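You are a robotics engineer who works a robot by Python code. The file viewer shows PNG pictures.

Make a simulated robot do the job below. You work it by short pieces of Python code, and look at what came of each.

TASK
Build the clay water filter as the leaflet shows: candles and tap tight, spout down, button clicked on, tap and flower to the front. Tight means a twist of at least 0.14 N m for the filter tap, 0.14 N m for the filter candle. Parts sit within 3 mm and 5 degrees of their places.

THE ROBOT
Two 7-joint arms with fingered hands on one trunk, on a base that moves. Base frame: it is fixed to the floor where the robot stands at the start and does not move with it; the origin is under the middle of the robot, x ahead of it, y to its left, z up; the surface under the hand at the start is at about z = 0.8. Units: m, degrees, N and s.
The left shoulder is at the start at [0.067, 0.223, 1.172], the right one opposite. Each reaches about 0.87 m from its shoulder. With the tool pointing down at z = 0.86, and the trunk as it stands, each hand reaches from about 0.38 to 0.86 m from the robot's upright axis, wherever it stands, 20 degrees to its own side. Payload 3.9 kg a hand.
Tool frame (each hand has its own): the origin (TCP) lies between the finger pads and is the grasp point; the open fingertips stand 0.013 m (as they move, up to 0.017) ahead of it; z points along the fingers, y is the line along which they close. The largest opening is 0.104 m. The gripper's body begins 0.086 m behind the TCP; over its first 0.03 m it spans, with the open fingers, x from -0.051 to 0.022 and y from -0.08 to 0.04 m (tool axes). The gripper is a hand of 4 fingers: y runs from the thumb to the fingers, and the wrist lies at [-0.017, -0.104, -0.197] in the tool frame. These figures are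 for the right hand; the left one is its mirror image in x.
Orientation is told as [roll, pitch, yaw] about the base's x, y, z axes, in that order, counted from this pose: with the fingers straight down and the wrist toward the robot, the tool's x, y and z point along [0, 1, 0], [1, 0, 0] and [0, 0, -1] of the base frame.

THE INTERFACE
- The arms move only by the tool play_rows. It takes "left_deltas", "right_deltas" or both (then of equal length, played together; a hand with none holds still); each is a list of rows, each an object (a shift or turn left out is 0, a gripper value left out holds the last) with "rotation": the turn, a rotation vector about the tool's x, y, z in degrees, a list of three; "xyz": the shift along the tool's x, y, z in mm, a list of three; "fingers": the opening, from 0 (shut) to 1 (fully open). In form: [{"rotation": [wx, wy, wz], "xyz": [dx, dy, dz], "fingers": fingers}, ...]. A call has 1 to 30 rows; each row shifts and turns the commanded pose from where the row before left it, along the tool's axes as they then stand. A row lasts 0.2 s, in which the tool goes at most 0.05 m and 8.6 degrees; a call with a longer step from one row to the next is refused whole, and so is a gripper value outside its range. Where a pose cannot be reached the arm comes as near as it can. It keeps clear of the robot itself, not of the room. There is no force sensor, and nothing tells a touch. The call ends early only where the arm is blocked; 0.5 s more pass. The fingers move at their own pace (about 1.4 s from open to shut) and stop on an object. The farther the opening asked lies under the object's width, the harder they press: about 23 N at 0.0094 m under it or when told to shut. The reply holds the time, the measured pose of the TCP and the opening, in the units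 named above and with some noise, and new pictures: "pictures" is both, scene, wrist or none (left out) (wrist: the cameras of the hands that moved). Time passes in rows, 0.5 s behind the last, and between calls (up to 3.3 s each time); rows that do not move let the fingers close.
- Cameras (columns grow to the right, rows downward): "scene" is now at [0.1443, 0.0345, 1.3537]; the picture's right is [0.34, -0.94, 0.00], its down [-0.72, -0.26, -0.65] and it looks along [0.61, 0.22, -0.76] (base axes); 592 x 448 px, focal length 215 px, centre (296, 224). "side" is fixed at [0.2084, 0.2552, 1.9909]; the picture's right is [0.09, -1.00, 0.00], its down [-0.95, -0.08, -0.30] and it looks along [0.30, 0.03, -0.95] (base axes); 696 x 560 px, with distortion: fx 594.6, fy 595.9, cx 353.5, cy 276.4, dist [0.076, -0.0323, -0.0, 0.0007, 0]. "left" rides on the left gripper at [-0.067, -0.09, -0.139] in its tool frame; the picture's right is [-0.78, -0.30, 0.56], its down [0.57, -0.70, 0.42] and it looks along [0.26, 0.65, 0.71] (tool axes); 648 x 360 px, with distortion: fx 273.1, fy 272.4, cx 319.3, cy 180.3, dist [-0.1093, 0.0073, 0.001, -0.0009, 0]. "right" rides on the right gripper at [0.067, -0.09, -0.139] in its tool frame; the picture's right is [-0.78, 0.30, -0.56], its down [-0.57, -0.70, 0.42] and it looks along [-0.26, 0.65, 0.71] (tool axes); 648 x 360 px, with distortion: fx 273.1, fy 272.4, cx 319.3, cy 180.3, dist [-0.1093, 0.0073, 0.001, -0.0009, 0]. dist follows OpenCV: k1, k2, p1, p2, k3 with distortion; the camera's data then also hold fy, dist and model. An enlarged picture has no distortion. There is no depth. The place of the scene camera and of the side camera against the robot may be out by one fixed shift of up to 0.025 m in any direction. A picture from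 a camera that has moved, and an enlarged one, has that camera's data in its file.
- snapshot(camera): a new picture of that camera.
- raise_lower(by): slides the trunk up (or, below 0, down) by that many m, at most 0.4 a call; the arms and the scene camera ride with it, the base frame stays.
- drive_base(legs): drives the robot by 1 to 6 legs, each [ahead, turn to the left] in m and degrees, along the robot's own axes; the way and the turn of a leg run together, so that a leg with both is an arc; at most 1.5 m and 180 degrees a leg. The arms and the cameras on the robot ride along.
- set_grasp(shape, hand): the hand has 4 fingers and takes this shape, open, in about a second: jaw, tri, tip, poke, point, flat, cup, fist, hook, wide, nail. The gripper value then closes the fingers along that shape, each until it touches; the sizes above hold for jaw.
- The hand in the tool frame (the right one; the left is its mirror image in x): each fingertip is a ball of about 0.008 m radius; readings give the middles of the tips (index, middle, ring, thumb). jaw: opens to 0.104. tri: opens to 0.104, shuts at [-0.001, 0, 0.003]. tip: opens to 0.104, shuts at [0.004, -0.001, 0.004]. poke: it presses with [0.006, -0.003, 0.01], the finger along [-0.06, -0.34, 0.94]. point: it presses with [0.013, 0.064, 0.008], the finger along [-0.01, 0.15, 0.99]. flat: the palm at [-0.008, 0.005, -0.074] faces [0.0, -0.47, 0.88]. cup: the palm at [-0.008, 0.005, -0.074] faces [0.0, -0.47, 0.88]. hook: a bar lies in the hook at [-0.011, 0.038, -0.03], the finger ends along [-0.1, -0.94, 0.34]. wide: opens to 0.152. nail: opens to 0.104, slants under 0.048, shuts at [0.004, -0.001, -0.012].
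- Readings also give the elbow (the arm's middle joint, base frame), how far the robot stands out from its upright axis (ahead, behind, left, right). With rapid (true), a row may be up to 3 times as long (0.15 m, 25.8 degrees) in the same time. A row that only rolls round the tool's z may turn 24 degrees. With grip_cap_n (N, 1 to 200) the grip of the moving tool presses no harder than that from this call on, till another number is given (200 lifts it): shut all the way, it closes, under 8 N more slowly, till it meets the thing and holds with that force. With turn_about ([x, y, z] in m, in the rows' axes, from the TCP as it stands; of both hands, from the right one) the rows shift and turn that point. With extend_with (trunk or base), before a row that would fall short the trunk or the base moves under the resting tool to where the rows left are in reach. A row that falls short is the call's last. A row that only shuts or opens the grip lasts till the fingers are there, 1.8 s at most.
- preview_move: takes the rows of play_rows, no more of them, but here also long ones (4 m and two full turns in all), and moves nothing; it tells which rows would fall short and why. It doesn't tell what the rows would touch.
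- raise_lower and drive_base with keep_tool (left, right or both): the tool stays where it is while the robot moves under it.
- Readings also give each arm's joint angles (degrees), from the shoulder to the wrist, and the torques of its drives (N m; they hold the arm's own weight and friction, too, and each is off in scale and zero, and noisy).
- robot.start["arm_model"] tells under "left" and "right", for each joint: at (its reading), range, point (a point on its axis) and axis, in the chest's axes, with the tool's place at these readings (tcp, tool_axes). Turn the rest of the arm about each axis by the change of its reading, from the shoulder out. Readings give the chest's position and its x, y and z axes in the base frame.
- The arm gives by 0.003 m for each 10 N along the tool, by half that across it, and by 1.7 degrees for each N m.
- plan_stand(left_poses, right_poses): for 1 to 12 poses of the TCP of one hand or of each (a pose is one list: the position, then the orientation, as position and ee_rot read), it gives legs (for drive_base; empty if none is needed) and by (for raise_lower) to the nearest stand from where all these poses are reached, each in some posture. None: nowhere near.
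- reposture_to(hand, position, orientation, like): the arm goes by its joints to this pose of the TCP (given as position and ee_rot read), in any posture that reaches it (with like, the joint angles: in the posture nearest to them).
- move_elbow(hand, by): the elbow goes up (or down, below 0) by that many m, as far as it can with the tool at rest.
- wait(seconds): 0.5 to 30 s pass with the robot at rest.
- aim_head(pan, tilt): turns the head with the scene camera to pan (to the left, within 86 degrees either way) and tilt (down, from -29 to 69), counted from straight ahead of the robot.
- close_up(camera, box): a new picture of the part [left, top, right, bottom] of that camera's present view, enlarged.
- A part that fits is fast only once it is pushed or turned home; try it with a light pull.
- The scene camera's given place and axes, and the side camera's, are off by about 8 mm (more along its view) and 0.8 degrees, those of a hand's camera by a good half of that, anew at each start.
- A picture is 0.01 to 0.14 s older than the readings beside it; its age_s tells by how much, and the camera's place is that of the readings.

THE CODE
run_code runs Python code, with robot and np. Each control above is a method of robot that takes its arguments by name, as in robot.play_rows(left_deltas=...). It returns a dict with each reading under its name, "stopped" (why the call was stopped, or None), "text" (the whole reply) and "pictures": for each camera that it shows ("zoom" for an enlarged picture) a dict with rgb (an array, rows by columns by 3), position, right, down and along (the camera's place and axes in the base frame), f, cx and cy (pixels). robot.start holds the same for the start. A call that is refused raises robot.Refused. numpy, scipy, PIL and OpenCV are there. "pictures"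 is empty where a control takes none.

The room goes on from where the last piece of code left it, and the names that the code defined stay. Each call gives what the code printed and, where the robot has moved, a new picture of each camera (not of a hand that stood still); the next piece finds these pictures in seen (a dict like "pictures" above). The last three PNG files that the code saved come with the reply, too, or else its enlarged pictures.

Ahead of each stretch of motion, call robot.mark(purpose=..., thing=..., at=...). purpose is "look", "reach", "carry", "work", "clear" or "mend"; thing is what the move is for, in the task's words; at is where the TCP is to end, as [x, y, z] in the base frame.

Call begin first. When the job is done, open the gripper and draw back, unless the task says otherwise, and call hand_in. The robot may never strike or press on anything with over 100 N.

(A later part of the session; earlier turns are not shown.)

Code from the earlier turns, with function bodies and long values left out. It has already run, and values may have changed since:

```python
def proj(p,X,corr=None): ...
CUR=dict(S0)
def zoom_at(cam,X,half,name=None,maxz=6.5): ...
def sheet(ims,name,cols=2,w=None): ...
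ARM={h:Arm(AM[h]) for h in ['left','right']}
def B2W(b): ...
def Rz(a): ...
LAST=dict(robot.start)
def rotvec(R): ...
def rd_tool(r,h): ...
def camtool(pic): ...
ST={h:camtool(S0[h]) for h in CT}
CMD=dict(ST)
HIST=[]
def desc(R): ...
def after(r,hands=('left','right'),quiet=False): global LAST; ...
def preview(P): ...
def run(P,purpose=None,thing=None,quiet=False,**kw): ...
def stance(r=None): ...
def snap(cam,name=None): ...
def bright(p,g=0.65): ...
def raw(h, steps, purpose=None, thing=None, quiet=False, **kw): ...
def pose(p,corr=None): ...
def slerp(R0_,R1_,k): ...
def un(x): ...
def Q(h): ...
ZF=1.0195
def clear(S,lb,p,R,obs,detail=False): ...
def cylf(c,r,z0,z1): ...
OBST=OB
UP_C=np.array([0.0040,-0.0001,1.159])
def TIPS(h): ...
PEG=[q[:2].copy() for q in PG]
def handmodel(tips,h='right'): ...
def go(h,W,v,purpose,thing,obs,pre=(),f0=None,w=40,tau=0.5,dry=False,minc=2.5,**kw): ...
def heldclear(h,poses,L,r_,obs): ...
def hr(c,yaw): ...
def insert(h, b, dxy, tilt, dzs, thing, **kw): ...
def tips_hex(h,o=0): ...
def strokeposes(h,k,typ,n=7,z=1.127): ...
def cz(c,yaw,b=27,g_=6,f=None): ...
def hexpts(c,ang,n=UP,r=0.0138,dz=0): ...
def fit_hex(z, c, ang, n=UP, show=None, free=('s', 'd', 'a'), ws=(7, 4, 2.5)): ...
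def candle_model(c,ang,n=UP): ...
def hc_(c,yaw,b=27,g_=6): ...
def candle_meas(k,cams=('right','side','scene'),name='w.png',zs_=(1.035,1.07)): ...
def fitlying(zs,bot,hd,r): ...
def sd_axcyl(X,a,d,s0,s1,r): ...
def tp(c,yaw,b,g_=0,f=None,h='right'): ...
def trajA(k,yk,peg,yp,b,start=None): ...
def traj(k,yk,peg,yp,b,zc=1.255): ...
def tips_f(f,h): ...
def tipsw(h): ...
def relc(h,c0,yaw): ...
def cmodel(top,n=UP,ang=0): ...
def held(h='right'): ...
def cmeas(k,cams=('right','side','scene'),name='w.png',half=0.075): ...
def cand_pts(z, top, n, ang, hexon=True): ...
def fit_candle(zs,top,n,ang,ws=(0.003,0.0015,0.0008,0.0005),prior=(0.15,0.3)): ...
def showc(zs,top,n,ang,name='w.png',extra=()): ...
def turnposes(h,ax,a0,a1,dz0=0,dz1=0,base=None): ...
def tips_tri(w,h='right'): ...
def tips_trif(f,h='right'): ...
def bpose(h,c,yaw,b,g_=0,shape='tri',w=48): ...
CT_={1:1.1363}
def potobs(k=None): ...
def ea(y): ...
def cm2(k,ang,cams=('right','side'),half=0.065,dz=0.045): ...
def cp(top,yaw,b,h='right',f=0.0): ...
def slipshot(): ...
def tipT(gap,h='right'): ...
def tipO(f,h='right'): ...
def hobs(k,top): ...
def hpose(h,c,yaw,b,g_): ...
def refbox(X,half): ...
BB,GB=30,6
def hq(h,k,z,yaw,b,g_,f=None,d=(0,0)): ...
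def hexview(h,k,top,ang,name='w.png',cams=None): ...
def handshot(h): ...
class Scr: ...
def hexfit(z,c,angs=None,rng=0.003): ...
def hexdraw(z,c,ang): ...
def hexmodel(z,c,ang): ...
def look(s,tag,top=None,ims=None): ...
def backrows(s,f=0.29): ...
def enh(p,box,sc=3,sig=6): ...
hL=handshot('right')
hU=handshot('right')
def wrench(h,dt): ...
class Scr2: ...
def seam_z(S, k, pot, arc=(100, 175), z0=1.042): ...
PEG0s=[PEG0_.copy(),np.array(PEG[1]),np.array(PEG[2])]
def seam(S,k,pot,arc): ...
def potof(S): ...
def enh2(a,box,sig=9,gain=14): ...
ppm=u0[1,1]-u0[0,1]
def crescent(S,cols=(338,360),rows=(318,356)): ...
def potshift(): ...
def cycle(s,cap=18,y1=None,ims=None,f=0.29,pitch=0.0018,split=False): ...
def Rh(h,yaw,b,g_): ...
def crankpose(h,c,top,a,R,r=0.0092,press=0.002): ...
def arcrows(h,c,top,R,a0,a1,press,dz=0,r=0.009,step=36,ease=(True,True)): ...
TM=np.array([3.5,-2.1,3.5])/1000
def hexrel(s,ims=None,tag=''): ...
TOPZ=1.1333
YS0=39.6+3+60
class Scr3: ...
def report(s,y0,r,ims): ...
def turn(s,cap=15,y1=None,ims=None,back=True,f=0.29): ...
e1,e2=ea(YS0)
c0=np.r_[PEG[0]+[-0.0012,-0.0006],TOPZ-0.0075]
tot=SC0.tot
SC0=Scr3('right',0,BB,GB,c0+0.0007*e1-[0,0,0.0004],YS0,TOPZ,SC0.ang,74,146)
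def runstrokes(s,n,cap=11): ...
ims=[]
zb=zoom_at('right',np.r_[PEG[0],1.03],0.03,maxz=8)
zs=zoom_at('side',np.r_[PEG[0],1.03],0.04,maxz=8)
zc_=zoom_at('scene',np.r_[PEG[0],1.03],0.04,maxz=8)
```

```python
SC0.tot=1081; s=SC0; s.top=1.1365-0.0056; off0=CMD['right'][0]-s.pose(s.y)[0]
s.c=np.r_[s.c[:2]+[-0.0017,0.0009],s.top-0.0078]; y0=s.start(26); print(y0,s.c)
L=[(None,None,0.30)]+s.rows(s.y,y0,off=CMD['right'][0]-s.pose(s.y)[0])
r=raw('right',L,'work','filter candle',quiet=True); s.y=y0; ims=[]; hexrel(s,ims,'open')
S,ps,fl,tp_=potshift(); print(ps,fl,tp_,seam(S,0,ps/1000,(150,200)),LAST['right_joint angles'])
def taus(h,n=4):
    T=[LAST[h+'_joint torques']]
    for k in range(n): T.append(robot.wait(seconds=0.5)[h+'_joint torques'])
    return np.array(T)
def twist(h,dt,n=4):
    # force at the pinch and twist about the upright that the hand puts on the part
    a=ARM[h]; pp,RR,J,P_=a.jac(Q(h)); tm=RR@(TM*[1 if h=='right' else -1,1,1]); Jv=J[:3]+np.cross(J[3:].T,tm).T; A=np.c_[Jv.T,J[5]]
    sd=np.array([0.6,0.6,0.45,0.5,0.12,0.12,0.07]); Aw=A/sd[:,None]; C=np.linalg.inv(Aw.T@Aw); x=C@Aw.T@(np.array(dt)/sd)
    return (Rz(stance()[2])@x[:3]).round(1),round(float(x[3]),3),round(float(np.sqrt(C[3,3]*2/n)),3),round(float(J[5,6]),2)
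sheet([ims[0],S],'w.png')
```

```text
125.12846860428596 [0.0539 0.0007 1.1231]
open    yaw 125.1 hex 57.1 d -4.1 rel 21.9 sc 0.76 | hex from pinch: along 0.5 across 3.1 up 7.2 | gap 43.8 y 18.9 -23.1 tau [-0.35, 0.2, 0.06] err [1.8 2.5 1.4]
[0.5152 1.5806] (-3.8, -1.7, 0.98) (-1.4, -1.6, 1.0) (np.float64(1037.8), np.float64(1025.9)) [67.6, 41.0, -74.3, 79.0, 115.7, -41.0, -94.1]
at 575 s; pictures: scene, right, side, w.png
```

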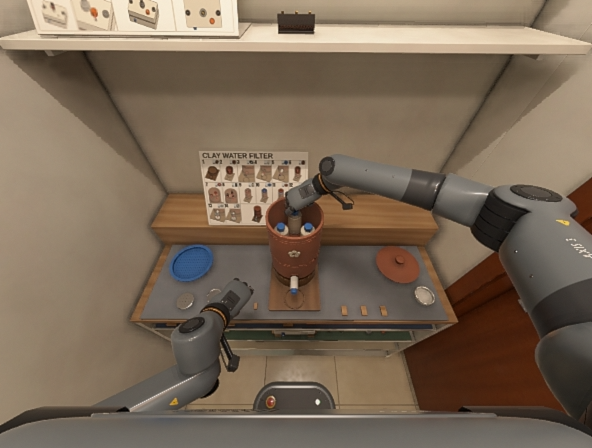

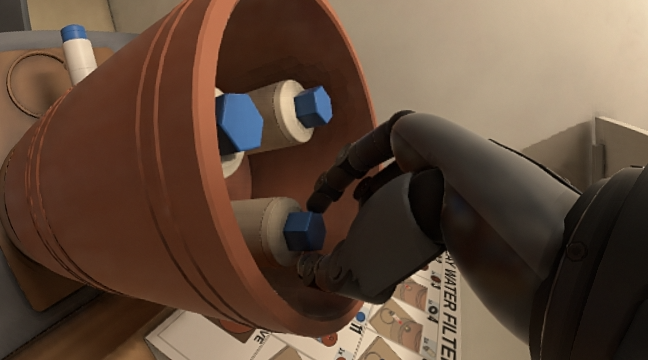

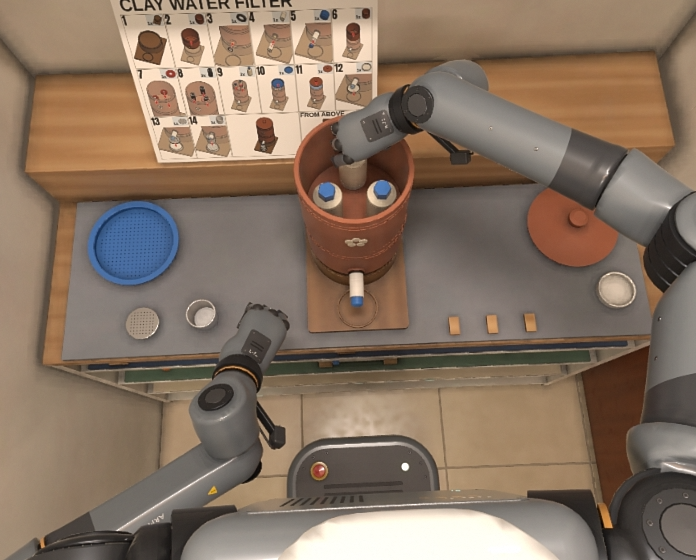

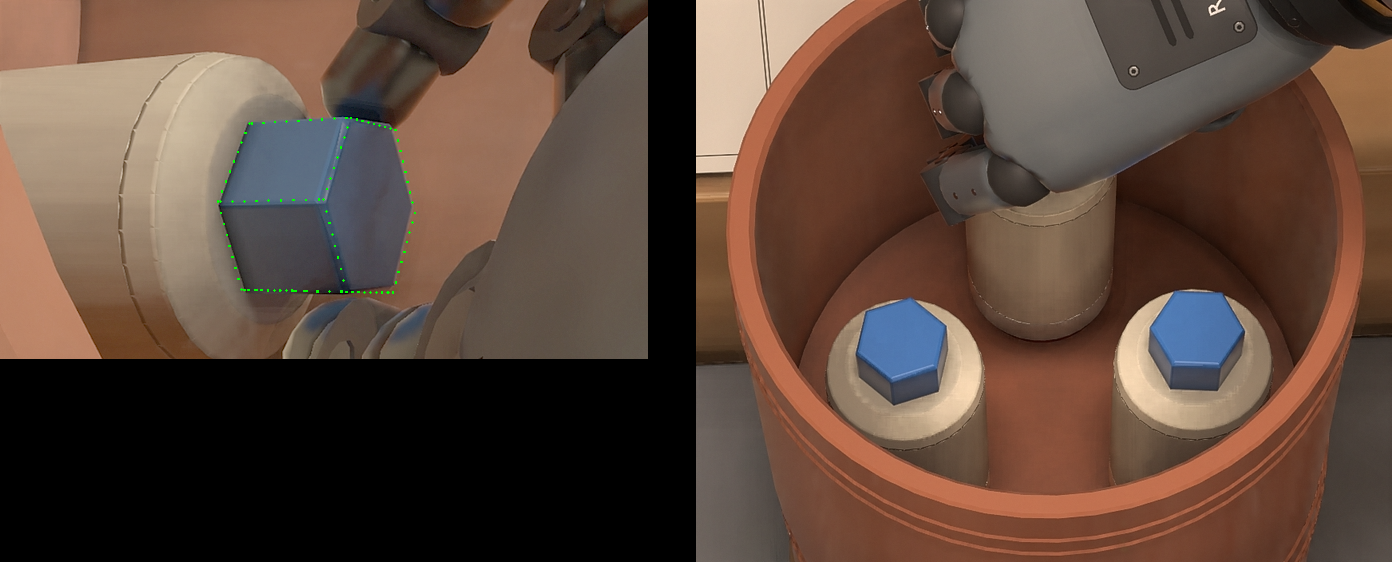

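```python
print(TIPS('right').round(1).tolist()); e1,e2=ea(s.y); T0=taus('right',3)
d=0.0023*e2-0.0004*e1; s.c=s.c+d; p1=s.pose(s.y)[0]
r=raw('right',[(p1-d*0.5,None,None),(p1,None,None),(None,None,0.0),(None,None,None)],'work','filter candle',quiet=True,grip_cap_n=20); ims=[]; hexrel(s,ims,'closed'); print(TIPS('right').round(1).tolist())
T1=taus('right',3); print('closed',twist('right',T1.mean(0)-T0.mean(0)),T1[:,6])
def nudge(s,da,T0,ims,n=3):
    y0=s.y; m=max(2,int(np.ceil(abs(da)/4))); L=[(*s.pose(y0-da*(i+1)/m),None) for i in range(m)]
    r=raw(s.h,L,'work','filter candle',quiet=True); s.y=y0-da; hexrel(s,ims,'+%.0f'%da); T=taus(s.h,n); S,ps,fl,tp_=potshift(); s.ps=ps; s.S=S
    print('   twist',twist(s.h,T.mean(0)-T0.mean(0),n+1),T[:,6],'rot err z %.2f'%rotvec(ST[s.h][1]@CMD[s.h][1].T)[2],'pot',ps.round(1),fl[:2],tp_[:2]); return T
T2=nudge(s,10,T0,ims); sheet(ims,'w.png')
```

```text
[[9.5, 18.9, 2.8], [-10.9, -4.3, -54.2], [-30.4, -6.0, -61.6], [-3.0, -23.1, 1.9]]
closed  yaw 125.1 hex 57.5 d 0.4 rel 22.3 sc 0.70 | hex from pinch: along 1.8 across 0.1 up 6.8 | gap 34.5 y 14.4 -18.8 tau [-0.55, 0.25, -0.09] err [2.1 0.  1.8]
[[8.5, 14.4, 4.5], [-11.5, -4.2, -53.4], [-30.1, -6.8, -61.0], [-0.6, -18.8, 1.6]]
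closed (array([ 0.8, -0.3,  0.5]), 0.165, 0.064, -0.67) [-0.09 -0.07 -0.12 -0.09]
+10     yaw 115.1 hex 1.2 d 3.7 rel 36.1 sc 0.79 | hex from pinch: along 1.4 across -1.1 up 6.7 | gap 35.1 y 13.8 -19.6 tau [-1.2, 1.3, -0.17] err [1.9 1.7 1.9]
   twist (array([ 5. , -0.6,  2.4]), -0.087, 0.067, -0.67) [-0.17 -0.08 -0.07 -0.01] rot err z -0.12 pot [0.6 1.5] (-3.9, -2.0) (-1.5, -1.8)
at 583 s; pictures: scene, right, side, w.png
```

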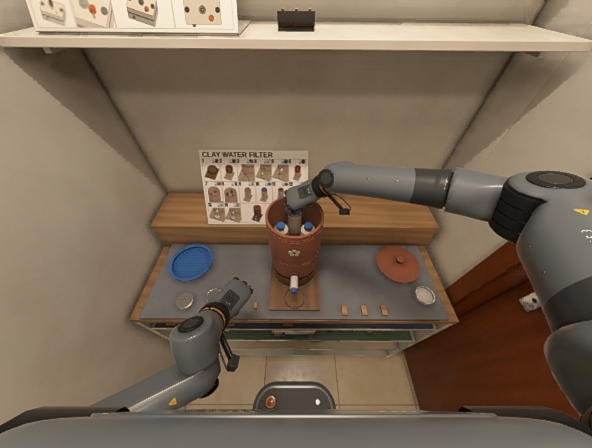

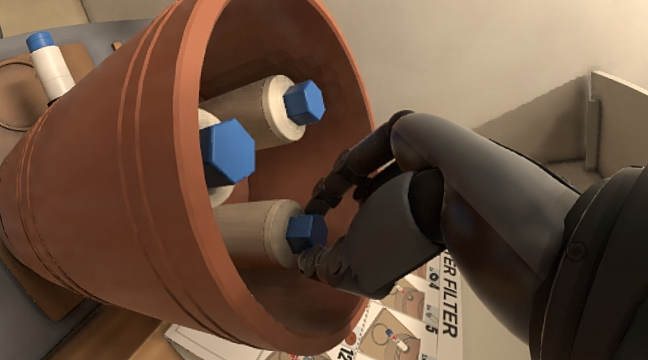

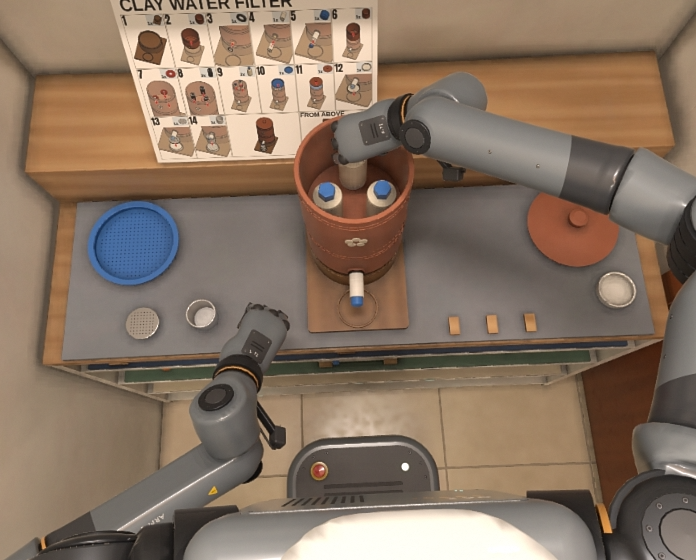

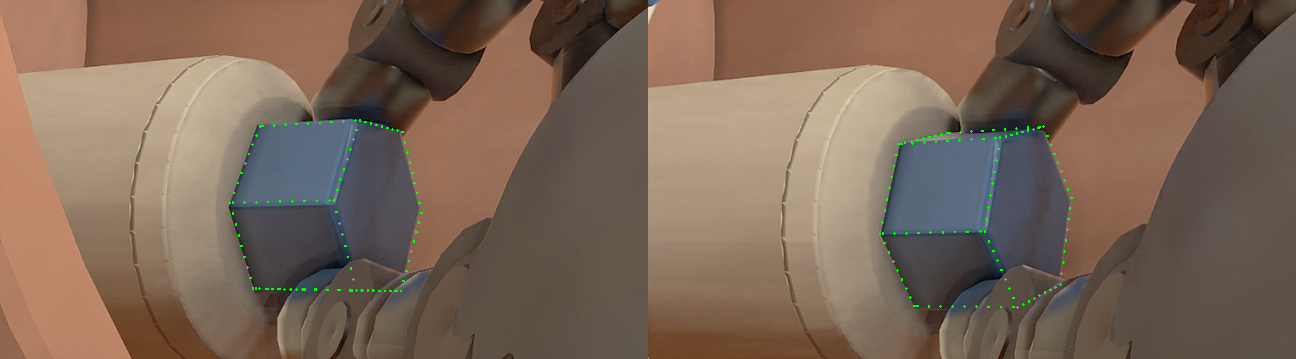

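```python
def at(t): return min(HIST,key=lambda r:abs(r['t']-t))
for ta,tb in ((449.2,450.4),(372.9,374.4),(391.1,392.8),(410.4,412.1),(428.1,429.6)):
    a,b=at(ta),at(tb); pa,Ra=rd_tool(a,'right'); pb,Rb=rd_tool(b,'right'); print(ta,((pa-pb)*1000).round(1),rotvec(Ra@Rb.T).round(2),(np.array(a['right_joint angles'])-b['right_joint angles']).round(1),(np.array(a['right_joint torques'])-b['right_joint torques']).round(2))
pL,RL=camtool(hL); pU,RU=camtool(hU); print('cam',rotvec(RL@RU.T).round(2))
print('T0',T0.mean(0).round(2),T0.std(0).round(2)); print('T1',T1.mean(0).round(2),T1.std(0).round(2)); print('T2',T2.mean(0).round(2),T2.std(0).round(2))
for n in ('tap_tw','twist_tap','tapwr'): print(n, n in globals())
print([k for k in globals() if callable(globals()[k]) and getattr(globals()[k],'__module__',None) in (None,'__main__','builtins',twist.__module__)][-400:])
```

```text
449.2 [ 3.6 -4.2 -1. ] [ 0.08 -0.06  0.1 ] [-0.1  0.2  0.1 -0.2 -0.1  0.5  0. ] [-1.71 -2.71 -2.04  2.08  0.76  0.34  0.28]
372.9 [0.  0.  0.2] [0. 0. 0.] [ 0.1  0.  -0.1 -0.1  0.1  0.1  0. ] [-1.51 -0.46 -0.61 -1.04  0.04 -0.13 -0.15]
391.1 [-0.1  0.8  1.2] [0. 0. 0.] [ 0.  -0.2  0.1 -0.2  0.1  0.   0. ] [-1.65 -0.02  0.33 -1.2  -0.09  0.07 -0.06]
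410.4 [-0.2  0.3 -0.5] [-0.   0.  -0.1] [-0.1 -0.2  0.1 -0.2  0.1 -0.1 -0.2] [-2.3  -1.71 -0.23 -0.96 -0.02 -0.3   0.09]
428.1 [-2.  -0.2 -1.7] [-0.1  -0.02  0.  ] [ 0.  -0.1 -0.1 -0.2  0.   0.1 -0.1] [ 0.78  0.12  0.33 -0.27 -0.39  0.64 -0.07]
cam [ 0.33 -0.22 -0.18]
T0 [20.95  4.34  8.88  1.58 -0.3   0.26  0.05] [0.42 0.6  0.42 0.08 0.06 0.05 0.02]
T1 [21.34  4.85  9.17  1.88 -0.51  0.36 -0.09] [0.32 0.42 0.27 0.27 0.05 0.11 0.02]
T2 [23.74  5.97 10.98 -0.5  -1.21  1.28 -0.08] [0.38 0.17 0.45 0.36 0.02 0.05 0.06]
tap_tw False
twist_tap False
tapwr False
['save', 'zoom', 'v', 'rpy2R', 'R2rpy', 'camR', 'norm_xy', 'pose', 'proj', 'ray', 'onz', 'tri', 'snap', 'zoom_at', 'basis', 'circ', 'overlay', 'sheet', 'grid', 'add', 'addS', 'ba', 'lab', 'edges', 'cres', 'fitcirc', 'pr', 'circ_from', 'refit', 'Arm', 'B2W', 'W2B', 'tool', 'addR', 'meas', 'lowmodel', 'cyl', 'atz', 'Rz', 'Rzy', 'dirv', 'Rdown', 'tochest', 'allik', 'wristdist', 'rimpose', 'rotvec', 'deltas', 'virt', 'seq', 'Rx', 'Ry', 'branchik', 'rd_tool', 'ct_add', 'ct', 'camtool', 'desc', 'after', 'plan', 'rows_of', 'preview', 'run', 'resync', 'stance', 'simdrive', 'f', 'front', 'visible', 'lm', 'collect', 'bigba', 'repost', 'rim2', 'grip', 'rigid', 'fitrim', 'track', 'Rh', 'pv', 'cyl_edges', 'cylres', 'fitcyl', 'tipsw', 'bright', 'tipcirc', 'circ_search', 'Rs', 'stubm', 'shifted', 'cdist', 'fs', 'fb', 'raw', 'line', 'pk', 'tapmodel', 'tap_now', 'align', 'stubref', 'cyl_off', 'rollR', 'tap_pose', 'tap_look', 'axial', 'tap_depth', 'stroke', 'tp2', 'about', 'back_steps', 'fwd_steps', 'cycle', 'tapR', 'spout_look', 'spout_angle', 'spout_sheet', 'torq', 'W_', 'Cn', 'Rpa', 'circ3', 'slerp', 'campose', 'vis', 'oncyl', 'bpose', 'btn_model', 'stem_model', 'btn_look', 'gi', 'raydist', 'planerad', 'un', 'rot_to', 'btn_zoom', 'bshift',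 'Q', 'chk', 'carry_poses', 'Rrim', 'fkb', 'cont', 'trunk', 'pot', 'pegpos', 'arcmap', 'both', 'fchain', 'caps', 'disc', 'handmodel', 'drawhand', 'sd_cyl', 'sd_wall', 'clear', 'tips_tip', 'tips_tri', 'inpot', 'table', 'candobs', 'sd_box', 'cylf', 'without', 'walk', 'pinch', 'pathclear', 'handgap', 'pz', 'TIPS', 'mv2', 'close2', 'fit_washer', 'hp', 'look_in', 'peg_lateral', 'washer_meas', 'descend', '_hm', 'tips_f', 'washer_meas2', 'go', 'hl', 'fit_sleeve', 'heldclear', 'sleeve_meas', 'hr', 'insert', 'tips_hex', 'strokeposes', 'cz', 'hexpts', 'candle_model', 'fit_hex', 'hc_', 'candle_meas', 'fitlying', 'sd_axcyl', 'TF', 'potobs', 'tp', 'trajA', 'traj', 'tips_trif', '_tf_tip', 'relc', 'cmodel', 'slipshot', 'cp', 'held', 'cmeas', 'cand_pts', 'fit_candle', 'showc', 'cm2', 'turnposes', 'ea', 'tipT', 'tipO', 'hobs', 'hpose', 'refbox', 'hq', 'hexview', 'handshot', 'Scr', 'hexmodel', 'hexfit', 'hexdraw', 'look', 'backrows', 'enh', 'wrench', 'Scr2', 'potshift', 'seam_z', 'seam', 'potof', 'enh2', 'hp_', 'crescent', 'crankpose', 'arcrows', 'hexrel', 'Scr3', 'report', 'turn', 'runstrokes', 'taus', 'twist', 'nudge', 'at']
at 583 s; pictures: none, as the robot has not moved
```

```python
print(LAST['right_joint angles'])
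def gauge(s,da,ims,n=4,f=0.29):
    y0=s.y
    if da:
        m=max(2,int(np.ceil(abs(da)/4))); r=raw(s.h,[(*s.pose(y0-da*(i+1)/m),None) for i in range(m)],'work','filter candle',quiet=True); s.y=y0-da
    hexrel(s,ims,'loaded'); TL=taus(s.h,n); tl=TIPS(s.h); pl=ST[s.h][0].copy()
    r=raw(s.h,[(None,None,f)],'work','filter candle',quiet=True); hexrel(s,ims,'open'); TU=taus(s.h,n); S,ps,fl,tp_=potshift(); s.ps=ps; s.S=S
    print('   dtau',(TL.mean(0)-TU.mean(0)).round(2),'force, twist, sd',twist(s.h,TL.mean(0)-TU.mean(0),n+1)[:3],'spring',((pl-ST[s.h][0])*1000).round(1),'pot',ps.round(1),fl[:2],tp_[:2]); print('   tips',tl[[0,3]].round(1).tolist(),LAST[s.h+'_joint angles'])
ims=[]; gauge(s,7,ims); sheet(ims,'w.png')
```

```text
[72.0, 44.9, -83.0, 86.7, 110.3, -28.8, -77.0]
loaded  yaw 108.1 hex 59.6 d -1.6 rel 41.5 sc 0.78 | hex from pinch: along -0.0 across -0.3 up 7.4 | gap 35.2 y 13.5 -19.9 tau [-1.12, 1.21, -0.02] err [1.7 2.8 1.1]
open    yaw 108.1 hex 0.4 d 0.8 rel 42.3 sc 0.84 | hex from pinch: along 2.0 across -0.5 up 5.1 | gap 46.8 y 21.8 -23.9 tau [-0.73, 0.61, 0.01] err [3.2 1.3 3.4]
   dtau [ 2.34  1.35  1.6  -1.21 -0.29  0.51  0.02] force, twist, sd (array([ 1.3, -1. ,  3.6]), -0.172, 0.064) spring [-1.6  1.4 -2.3] pot [0.8 1.3] (-4.5, -2.6) (-1.8, -1.9)
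   tips [[8.3, 13.5, 2.1], [-2.8, -19.9, 2.8]] [77.8, 46.1, -93.4, 91.5, 98.7, -18.4, -56.4]
at 589 s; pictures: scene, right, side, w.png
```

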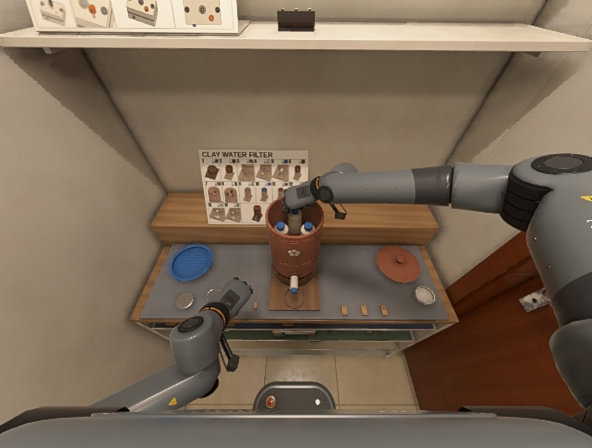

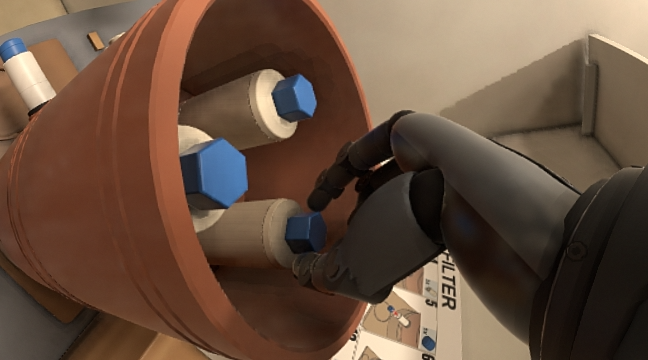

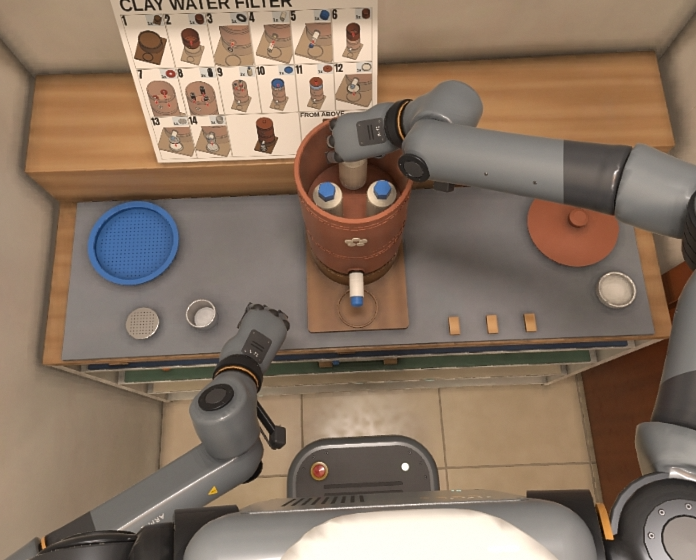

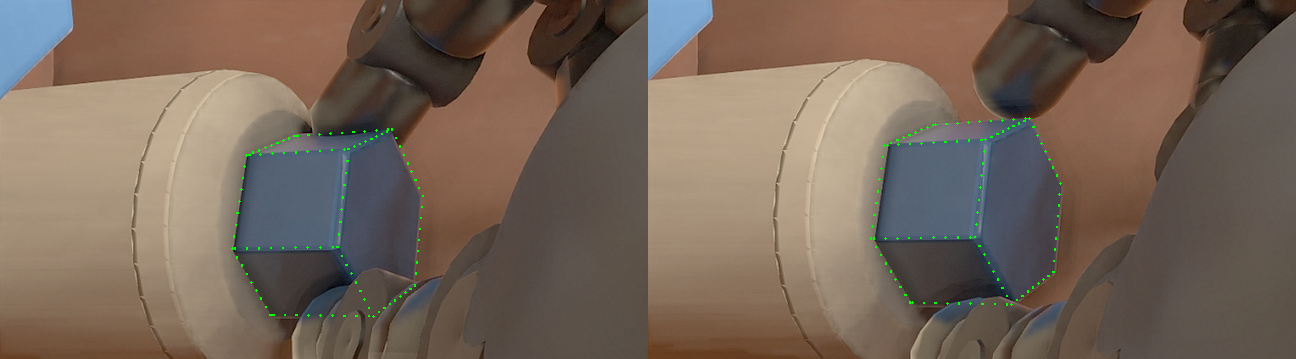

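```python
robot.mark(purpose='work',thing='filter candle',at=[float(x) for x in B2W(CMD['right'][0])])
r=robot.move_elbow(hand='right',by=-0.14); after(r,['right'],quiet=True); ims=[]; o,_=hexrel(s,ims,'elbow')
s.c[2]-=0.0008; y0=s.start(27); r=raw('right',s.rows(s.y,y0,off=CMD['right'][0]-s.pose(s.y)[0]),'work','filter candle',quiet=True); s.y=y0; o,_=hexrel(s,ims,'back'); print(LAST['right_joint angles'])
a=ARM['right']; pp,RR,J,P_=a.jac(Q('right')); print('j7 lever in tool',(RR.T@(J[:3,6]+np.cross(J[3:,6],RR@TM))).round(4),'axis',(RR.T@J[3:,6]).round(2))
sheet(ims,'w.png')
```

```text
elbow   yaw 108.1 hex 0.5 d 0.1 rel 42.4 sc 0.81 | hex from pinch: along 2.4 across -1.7 up 5.0 | gap 46.8 y 21.8 -23.9 tau [-0.8, 0.52, 0.1] err [2.9 1.2 3.6]
back    yaw 123.5 hex 5.4 d 4.8 rel 31.8 sc 0.78 | hex from pinch: along 2.5 across 1.0 up 6.7 | gap 46.8 y 21.8 -23.9 tau [-0.38, 0.31, 0.13] err [4.1 0.2 2.7]
[50.9, 33.9, -50.0, 80.9, 91.1, -54.8, -87.1]
j7 lever in tool [ 0.0386  0.0163 -0.0123] axis [-0.   0.6  0.8]
at 592 s; pictures: scene, right, side, w.png
```

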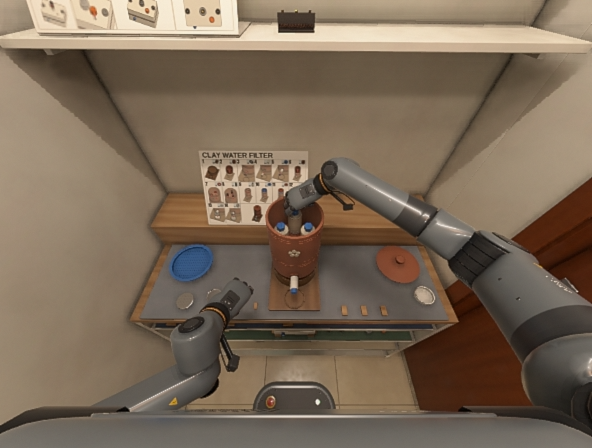

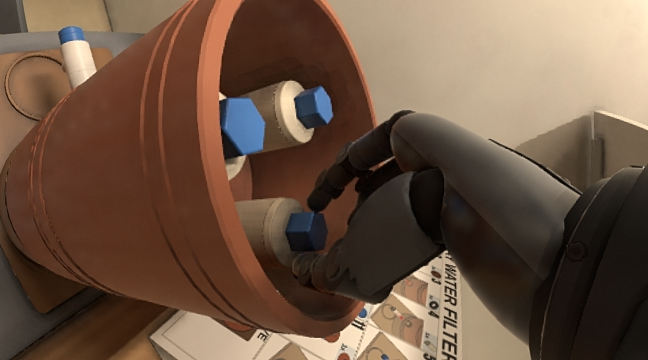

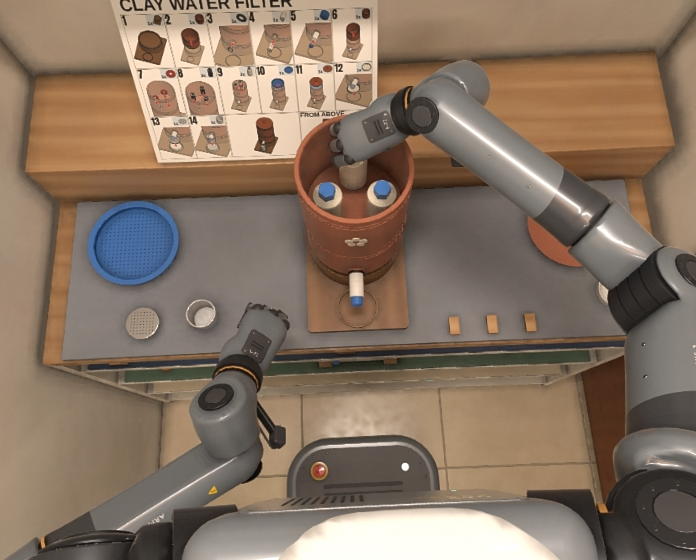

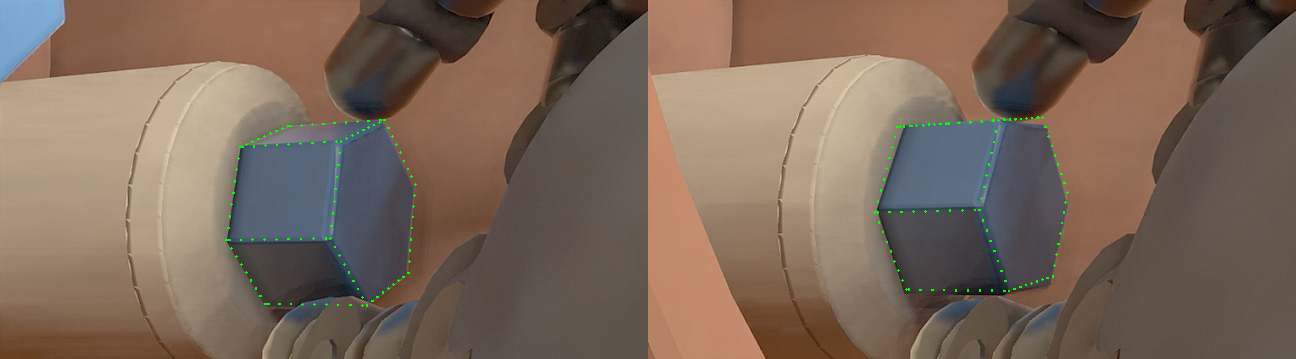

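```python
s.ang=0.5; s.c[2]-=0.0012
r=raw('right',[(s.pose(s.y)[0],None,None),(None,None,0.0),(None,None,None),(None,None,None)],'work','filter candle',quiet=True,grip_cap_n=24)
ims=[]; gauge(s,21,ims,n=6); sheet(ims,'w.png')
```

```text
loaded  yaw 102.5 hex 57.2 d -3.3 rel 44.7 sc 0.70 | hex from pinch: along -1.0 across -3.1 up 7.4 | gap 34.1 y 11.9 -19.6 tau [-1.95, 0.91, -0.1] err [2.1 2.9 3.2]
open    yaw 102.5 hex 58.0 d 0.8 rel 45.5 sc 0.74 | hex from pinch: along 1.1 across -0.9 up 7.5 | gap 45.8 y 21.8 -23.3 tau [-0.78, 0.6, 0.1] err [3.7 1.9 3.1]
   dtau [ 0.9   1.87  0.78 -1.23 -0.82 -0.05 -0.01] force, twist, sd (array([ 2.4, -2.6,  0.7]), -0.161, 0.056) spring [-1.5  1.1  0.1] pot [1.5 0.9] (-8.0, -5.0) (-2.3, -2.2)
   tips [[7.8, 11.9, 1.8], [-5.1, -19.6, 3.2]] [46.1, 36.1, -54.3, 92.1, 63.2, -43.7, -49.8]
at 603 s; pictures: scene, right, side, w.png
```

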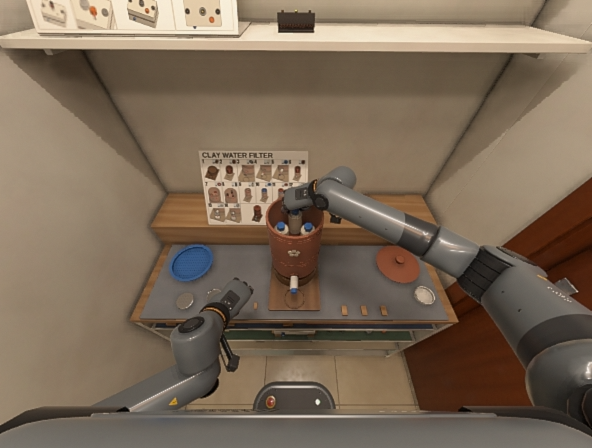

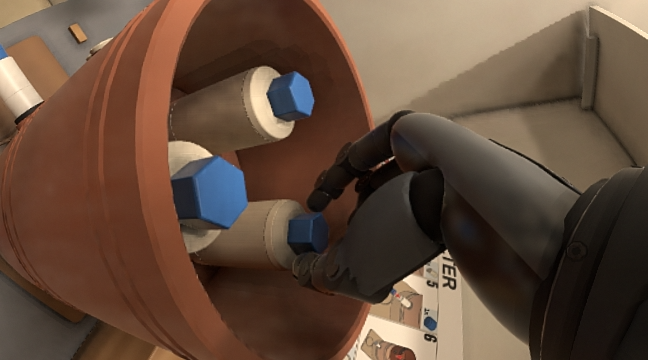

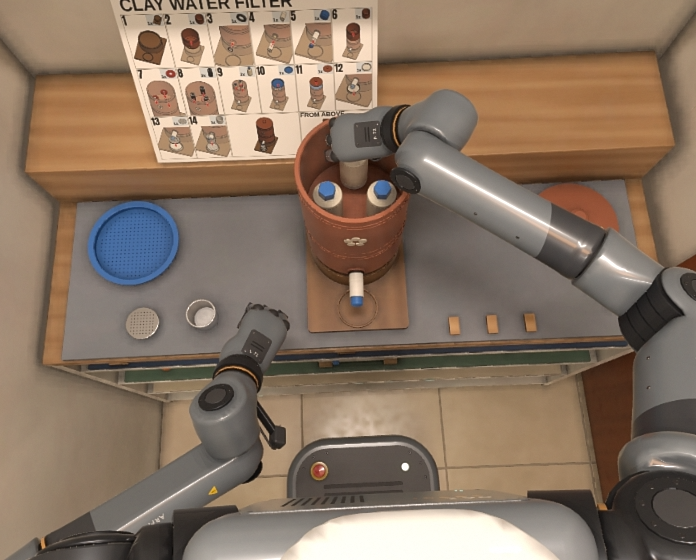

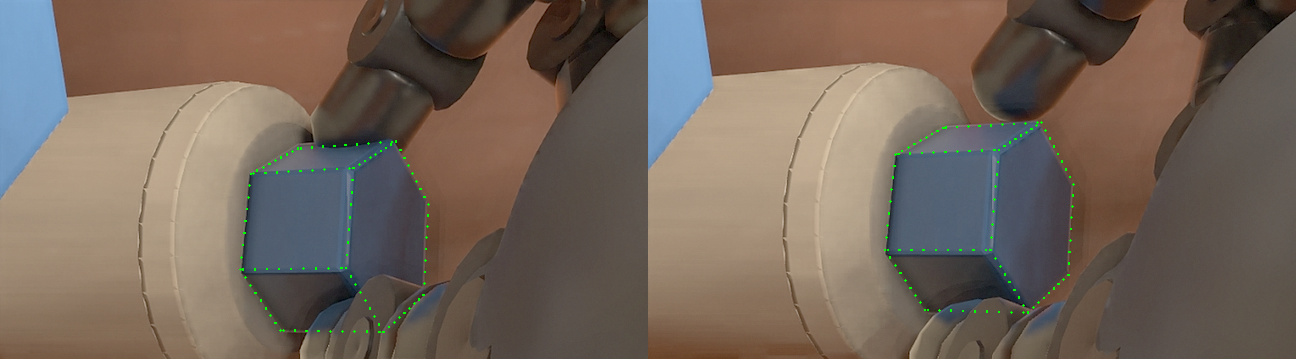

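```python
CT_[0]=1.1309; S,ps,fl,tp_=potshift(); CUR['side']=snap('side')
def hexside(k,ang,top,S=None,ims=None):
    z=zoom_at('side',np.r_[PEG[k],top-0.008],0.03,maxz=8); cc,an,sc_,x=hexfit(z,np.r_[PEG[k],top]); R,t=pose(z); d=cc-t; c=t+d*(top-t[2])/d[2]
    if ims is not None: ims.append(hexdraw(z,cc,an))
    return c,an
ims=[]
for k in (1,2):
    PEG[k]=PEG0s[k]+ps/1000; c,an=hexside(k,0,1.1365,ims=ims); print(k,c.round(4),((c[:2]-PEG0s[k])*1000).round(1),round(an,1)); PEG[k]=c[:2].copy(); globals()['ANG%d'%k]=an
sheet(ims,'w.png'); UP_C0=np.array(UP_C).copy(); UP_C=UP_C0+np.r_[ps/1000,0]; print(ps,UP_C)
BA,GA=-18,8
Sc,lc=handmodel(tipT(35)); So,lo=handmodel(tipO(0.29))
for top in (1.1365,1.131):
    o=hobs(1,top); o.pop('body1'); print(top,[(y,float(clear(So,lo,*hpose('right',np.r_[PEG[1],top-0.0075],y,BA,GA),o,True)[0])) for y in (50,45,40,35,-15,-20,-25,-30)])
y0=ANG1+1; p0,R0_=CMD['right']; dcm=np.array([-0.0015,-0.0008])
W=[(p0+[0,0,0.022],R0_,None),(*hpose('right',[0.02,0.012,1.165],80,10,7),None),(*hpose('right',np.r_[PEG[1]+[0.003,-0.006],1.158],y0+3,BA+3,GA),None),(*hpose('right',np.r_[PEG[1]+dcm,1.145],y0,BA,GA),None),(*hpose('right',np.r_[PEG[1]+dcm,1.1365-0.0085],y0,BA,GA),None)]
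ob=dict(OBST); ob.update(hobs(1,1.1365)); ob.pop('body1'); ob['hex0']=cylf(PEG[0],0.012,ZF,1.131)
P=go('right',W,[0.06,0.1,0.1,0.05,0.04],'reach','filter candle',ob,w=38,dry=True)
```

```text
1 [-0.0176  0.0443  1.1365] [2.1 0.8] 42.6
2 [-0.02   -0.042   1.1365] [1.1 0.9] 24.1
[1.5152 0.9032] [0.0055 0.0008 1.159 ]
1.1365 [(50, 0.6), (45, 3.5), (40, 6.6), (35, 9.8), (-15, 6.6), (-20, 5.6), (-25, 4.7), (-30, 4.0)]
1.131 [(50, 0.6), (45, 3.5), (40, 6.6), (35, 9.8), (-15, 6.6), (-20, 5.6), (-25, 4.7), (-30, 3.4)]
18 every row is in reach (1.1, 'body0', 'itip', 0)
   r 0 [ 46.  36. -54.  92.  63. -43. -50.] e 0.0000 elbow [-0.29 -0.35  1.32]
   r 8 [ 49.  30. -51.  95.  53. -66.   2.] e 0.0000 elbow [-0.27 -0.32  1.32]
   r 16 [ 43.  25. -49.  93.  49. -69.  33.] e 0.0000 elbow [-0.29 -0.3   1.29]
   r 17 [ 43.  26. -49.  93.  49. -68.  33.] e 0.0000 elbow [-0.29 -0.3   1.29]
right worst err 0.0000 margin 43.74
not run
at 603 s; pictures: scene, side, w.png
```

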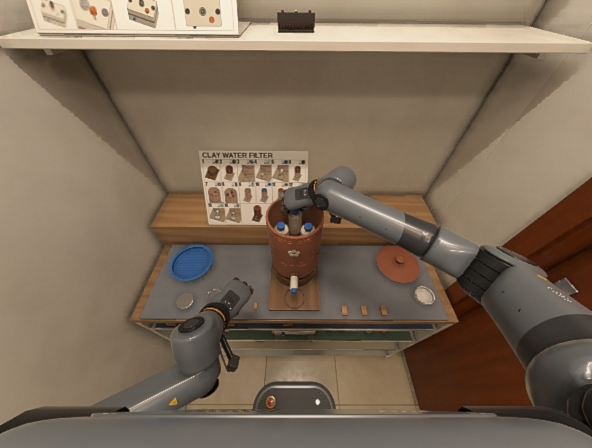

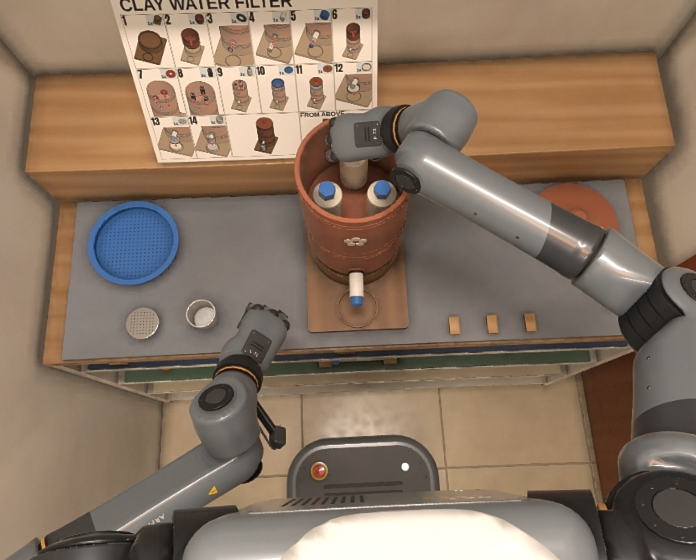

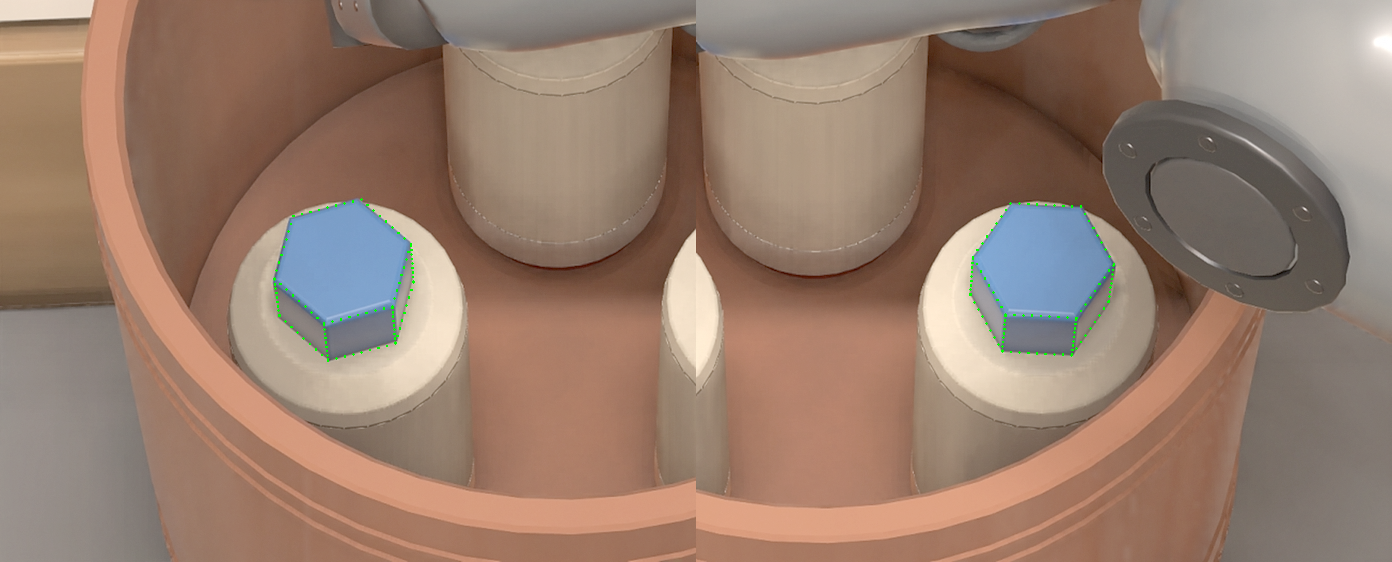

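```python
import inspect
for q in P['right']: print(q[0].round(4),desc(q[1]),q[2] if len(q)>2 else None)
CUR['side']=snap('side')
ims=[]
for k in (0,1,2):
    c,an=hexside(k,0,CT_[k],ims=ims); print(k,c,an)
sheet(ims,'w.png')
```

```text
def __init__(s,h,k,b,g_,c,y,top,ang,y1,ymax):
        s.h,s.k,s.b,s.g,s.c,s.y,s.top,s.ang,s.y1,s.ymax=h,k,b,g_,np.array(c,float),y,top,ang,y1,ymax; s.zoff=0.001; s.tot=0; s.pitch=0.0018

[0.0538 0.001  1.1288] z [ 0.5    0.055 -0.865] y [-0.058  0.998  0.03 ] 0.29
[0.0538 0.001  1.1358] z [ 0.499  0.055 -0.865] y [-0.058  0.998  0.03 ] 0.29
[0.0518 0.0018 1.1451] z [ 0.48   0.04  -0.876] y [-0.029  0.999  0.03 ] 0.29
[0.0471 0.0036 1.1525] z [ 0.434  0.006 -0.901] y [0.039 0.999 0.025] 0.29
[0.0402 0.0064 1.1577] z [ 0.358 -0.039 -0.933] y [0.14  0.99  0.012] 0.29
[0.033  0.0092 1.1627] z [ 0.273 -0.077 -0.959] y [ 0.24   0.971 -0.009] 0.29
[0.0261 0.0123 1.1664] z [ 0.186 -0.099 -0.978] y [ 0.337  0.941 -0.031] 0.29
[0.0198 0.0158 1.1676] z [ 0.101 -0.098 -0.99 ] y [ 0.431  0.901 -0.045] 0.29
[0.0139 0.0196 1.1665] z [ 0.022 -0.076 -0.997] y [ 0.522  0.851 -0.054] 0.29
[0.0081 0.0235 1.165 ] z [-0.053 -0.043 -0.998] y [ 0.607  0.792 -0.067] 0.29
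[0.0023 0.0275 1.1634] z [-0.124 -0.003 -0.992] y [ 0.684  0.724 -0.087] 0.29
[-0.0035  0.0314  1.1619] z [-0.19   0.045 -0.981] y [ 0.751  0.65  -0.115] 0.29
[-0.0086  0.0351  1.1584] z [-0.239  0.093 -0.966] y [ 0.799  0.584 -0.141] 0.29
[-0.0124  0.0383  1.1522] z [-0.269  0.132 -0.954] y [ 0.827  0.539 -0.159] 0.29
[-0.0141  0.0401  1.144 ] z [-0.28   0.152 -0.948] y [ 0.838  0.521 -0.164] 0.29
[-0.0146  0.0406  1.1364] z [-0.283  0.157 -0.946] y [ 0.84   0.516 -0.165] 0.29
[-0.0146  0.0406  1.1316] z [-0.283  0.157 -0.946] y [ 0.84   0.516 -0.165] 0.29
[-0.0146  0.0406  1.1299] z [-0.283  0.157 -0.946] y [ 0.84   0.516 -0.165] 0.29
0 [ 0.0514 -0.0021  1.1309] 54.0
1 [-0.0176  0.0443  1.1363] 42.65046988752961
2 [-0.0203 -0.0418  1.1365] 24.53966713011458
at 603 s; pictures: w.png
```

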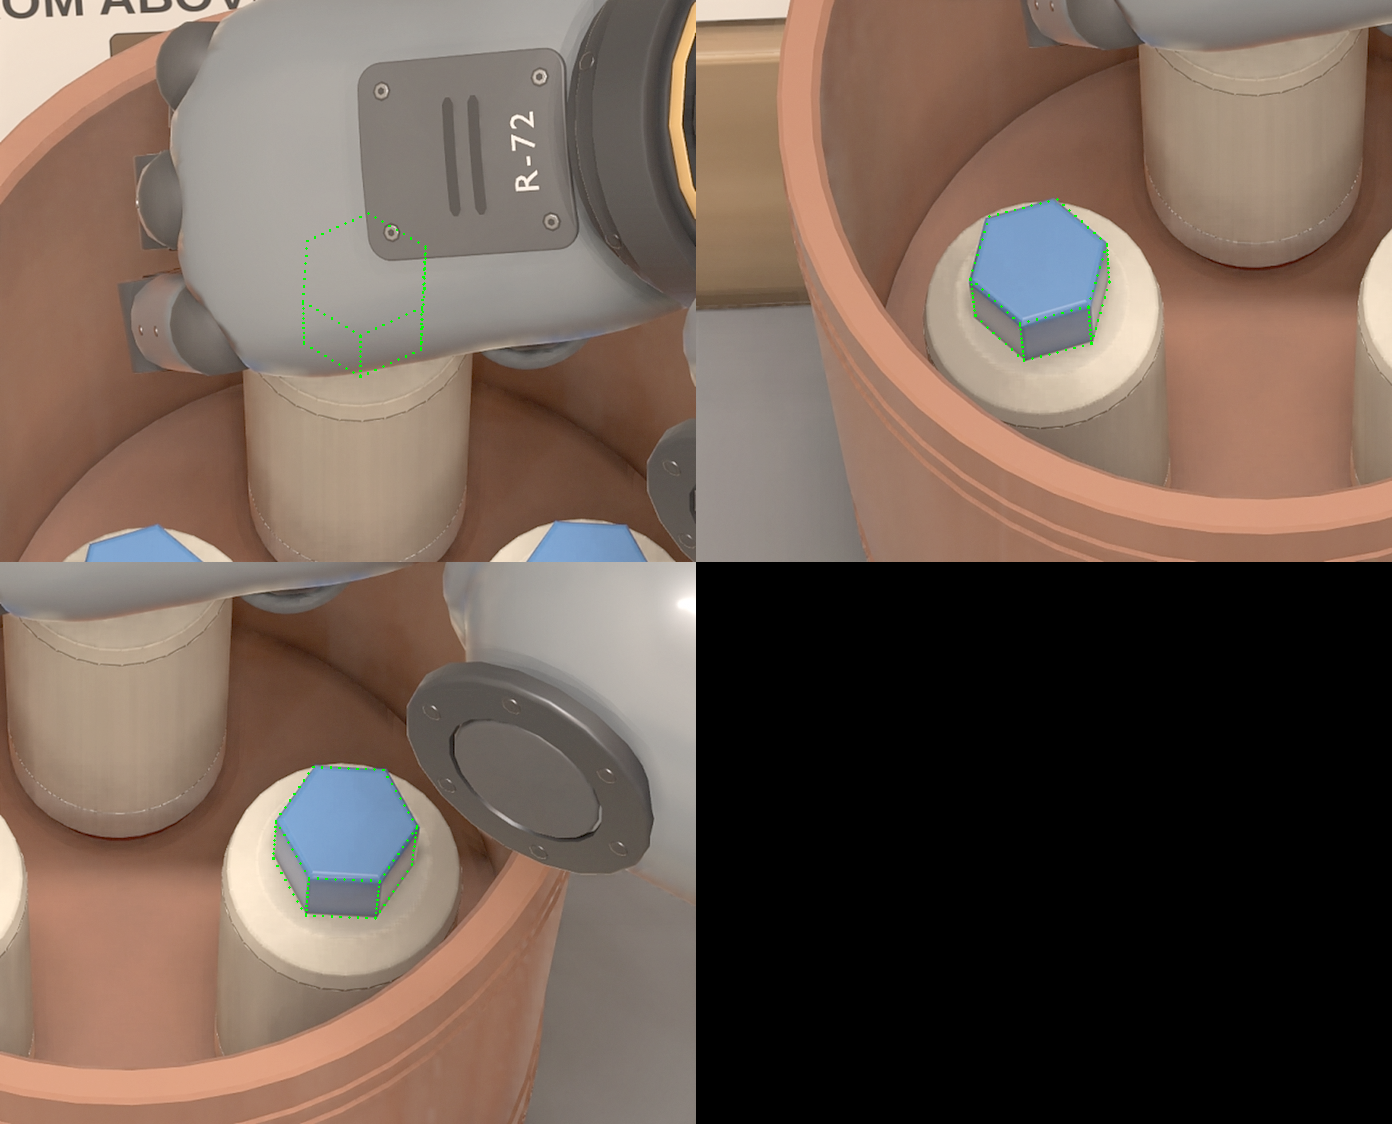

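```python
pe,Re,_=P['right'][-1]
PH={'right':P['right'][:14]+[(pe+[0.0003,-0.0003,0.0175],slerp(P['right'][14][1],Re,0.5),0.29),(pe+[0,0,0.016],Re,0.29)]}
print(preview(PH))
r=run(PH,'reach','filter candle')
s1=Scr3('right',1,BA,GA,np.r_[PEG[1]+dcm,1.128],y0,1.1363,ANG1,-21,46)
ims=[]
z=snap('right'); 
print(proj(z,np.array([np.r_[PEG[1],1.1363]])))
o,d=hexrel(s1,ims,'hover')
ims.append(z['rgb']); sheet(ims,'w.png')
```

```text
every row is in reach
t 606.6 stopped None chest z 1.4665
   right joints allow a turn about the tool's z of [120.0, -80.0]
  right [-0.0129  0.0438  1.1476] z [-0.282  0.155 -0.947] y [ 0.844  0.508 -0.169] open 0.0317 | err mm [1.8 3.2 1.7] deg [-0.28  0.07 -0.47]
     q [43.9, 25.3, -46.7, 93.9, 49.5, -71.4, 33.6] elbow [-0.287 -0.299  1.294] tau [17.77, 0.45, 7.16, 6.03, -1.06, 0.44, 0.0]
[[308.2741 241.1404]]
hover   yaw  43.6 hex 43.0 d 0.4 rel 29.4 sc 0.47 | hex from pinch: along -2.1 across 0.3 up -8.3 | gap 45.8 y 21.8 -23.3 tau [-1.06, 0.44, 0.0] err [1.8 3.2 1.7]
Traceback (most recent call last):
  File "code252", line 10, in <module>
    ims.append(z['rgb']); sheet(ims,'w.png')
                          ~~~~~^^^^^^^^^^^^^
  File "code9", line 32, in sheet
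    W=max(i.width for i in ims); H=max(i.height for i in ims); rows=-(-len(ims)//cols)
  File "code9", line 32, in <genexpr>
    W=max(i.width for i in ims); H=max(i.height for i in ims); rows=-(-len(ims)//cols)
          ^^^^^^^
AttributeError: 'numpy.ndarray' object has no attribute 'width'
at 607 s; pictures: scene, right, side, 1703_zoom.png
```

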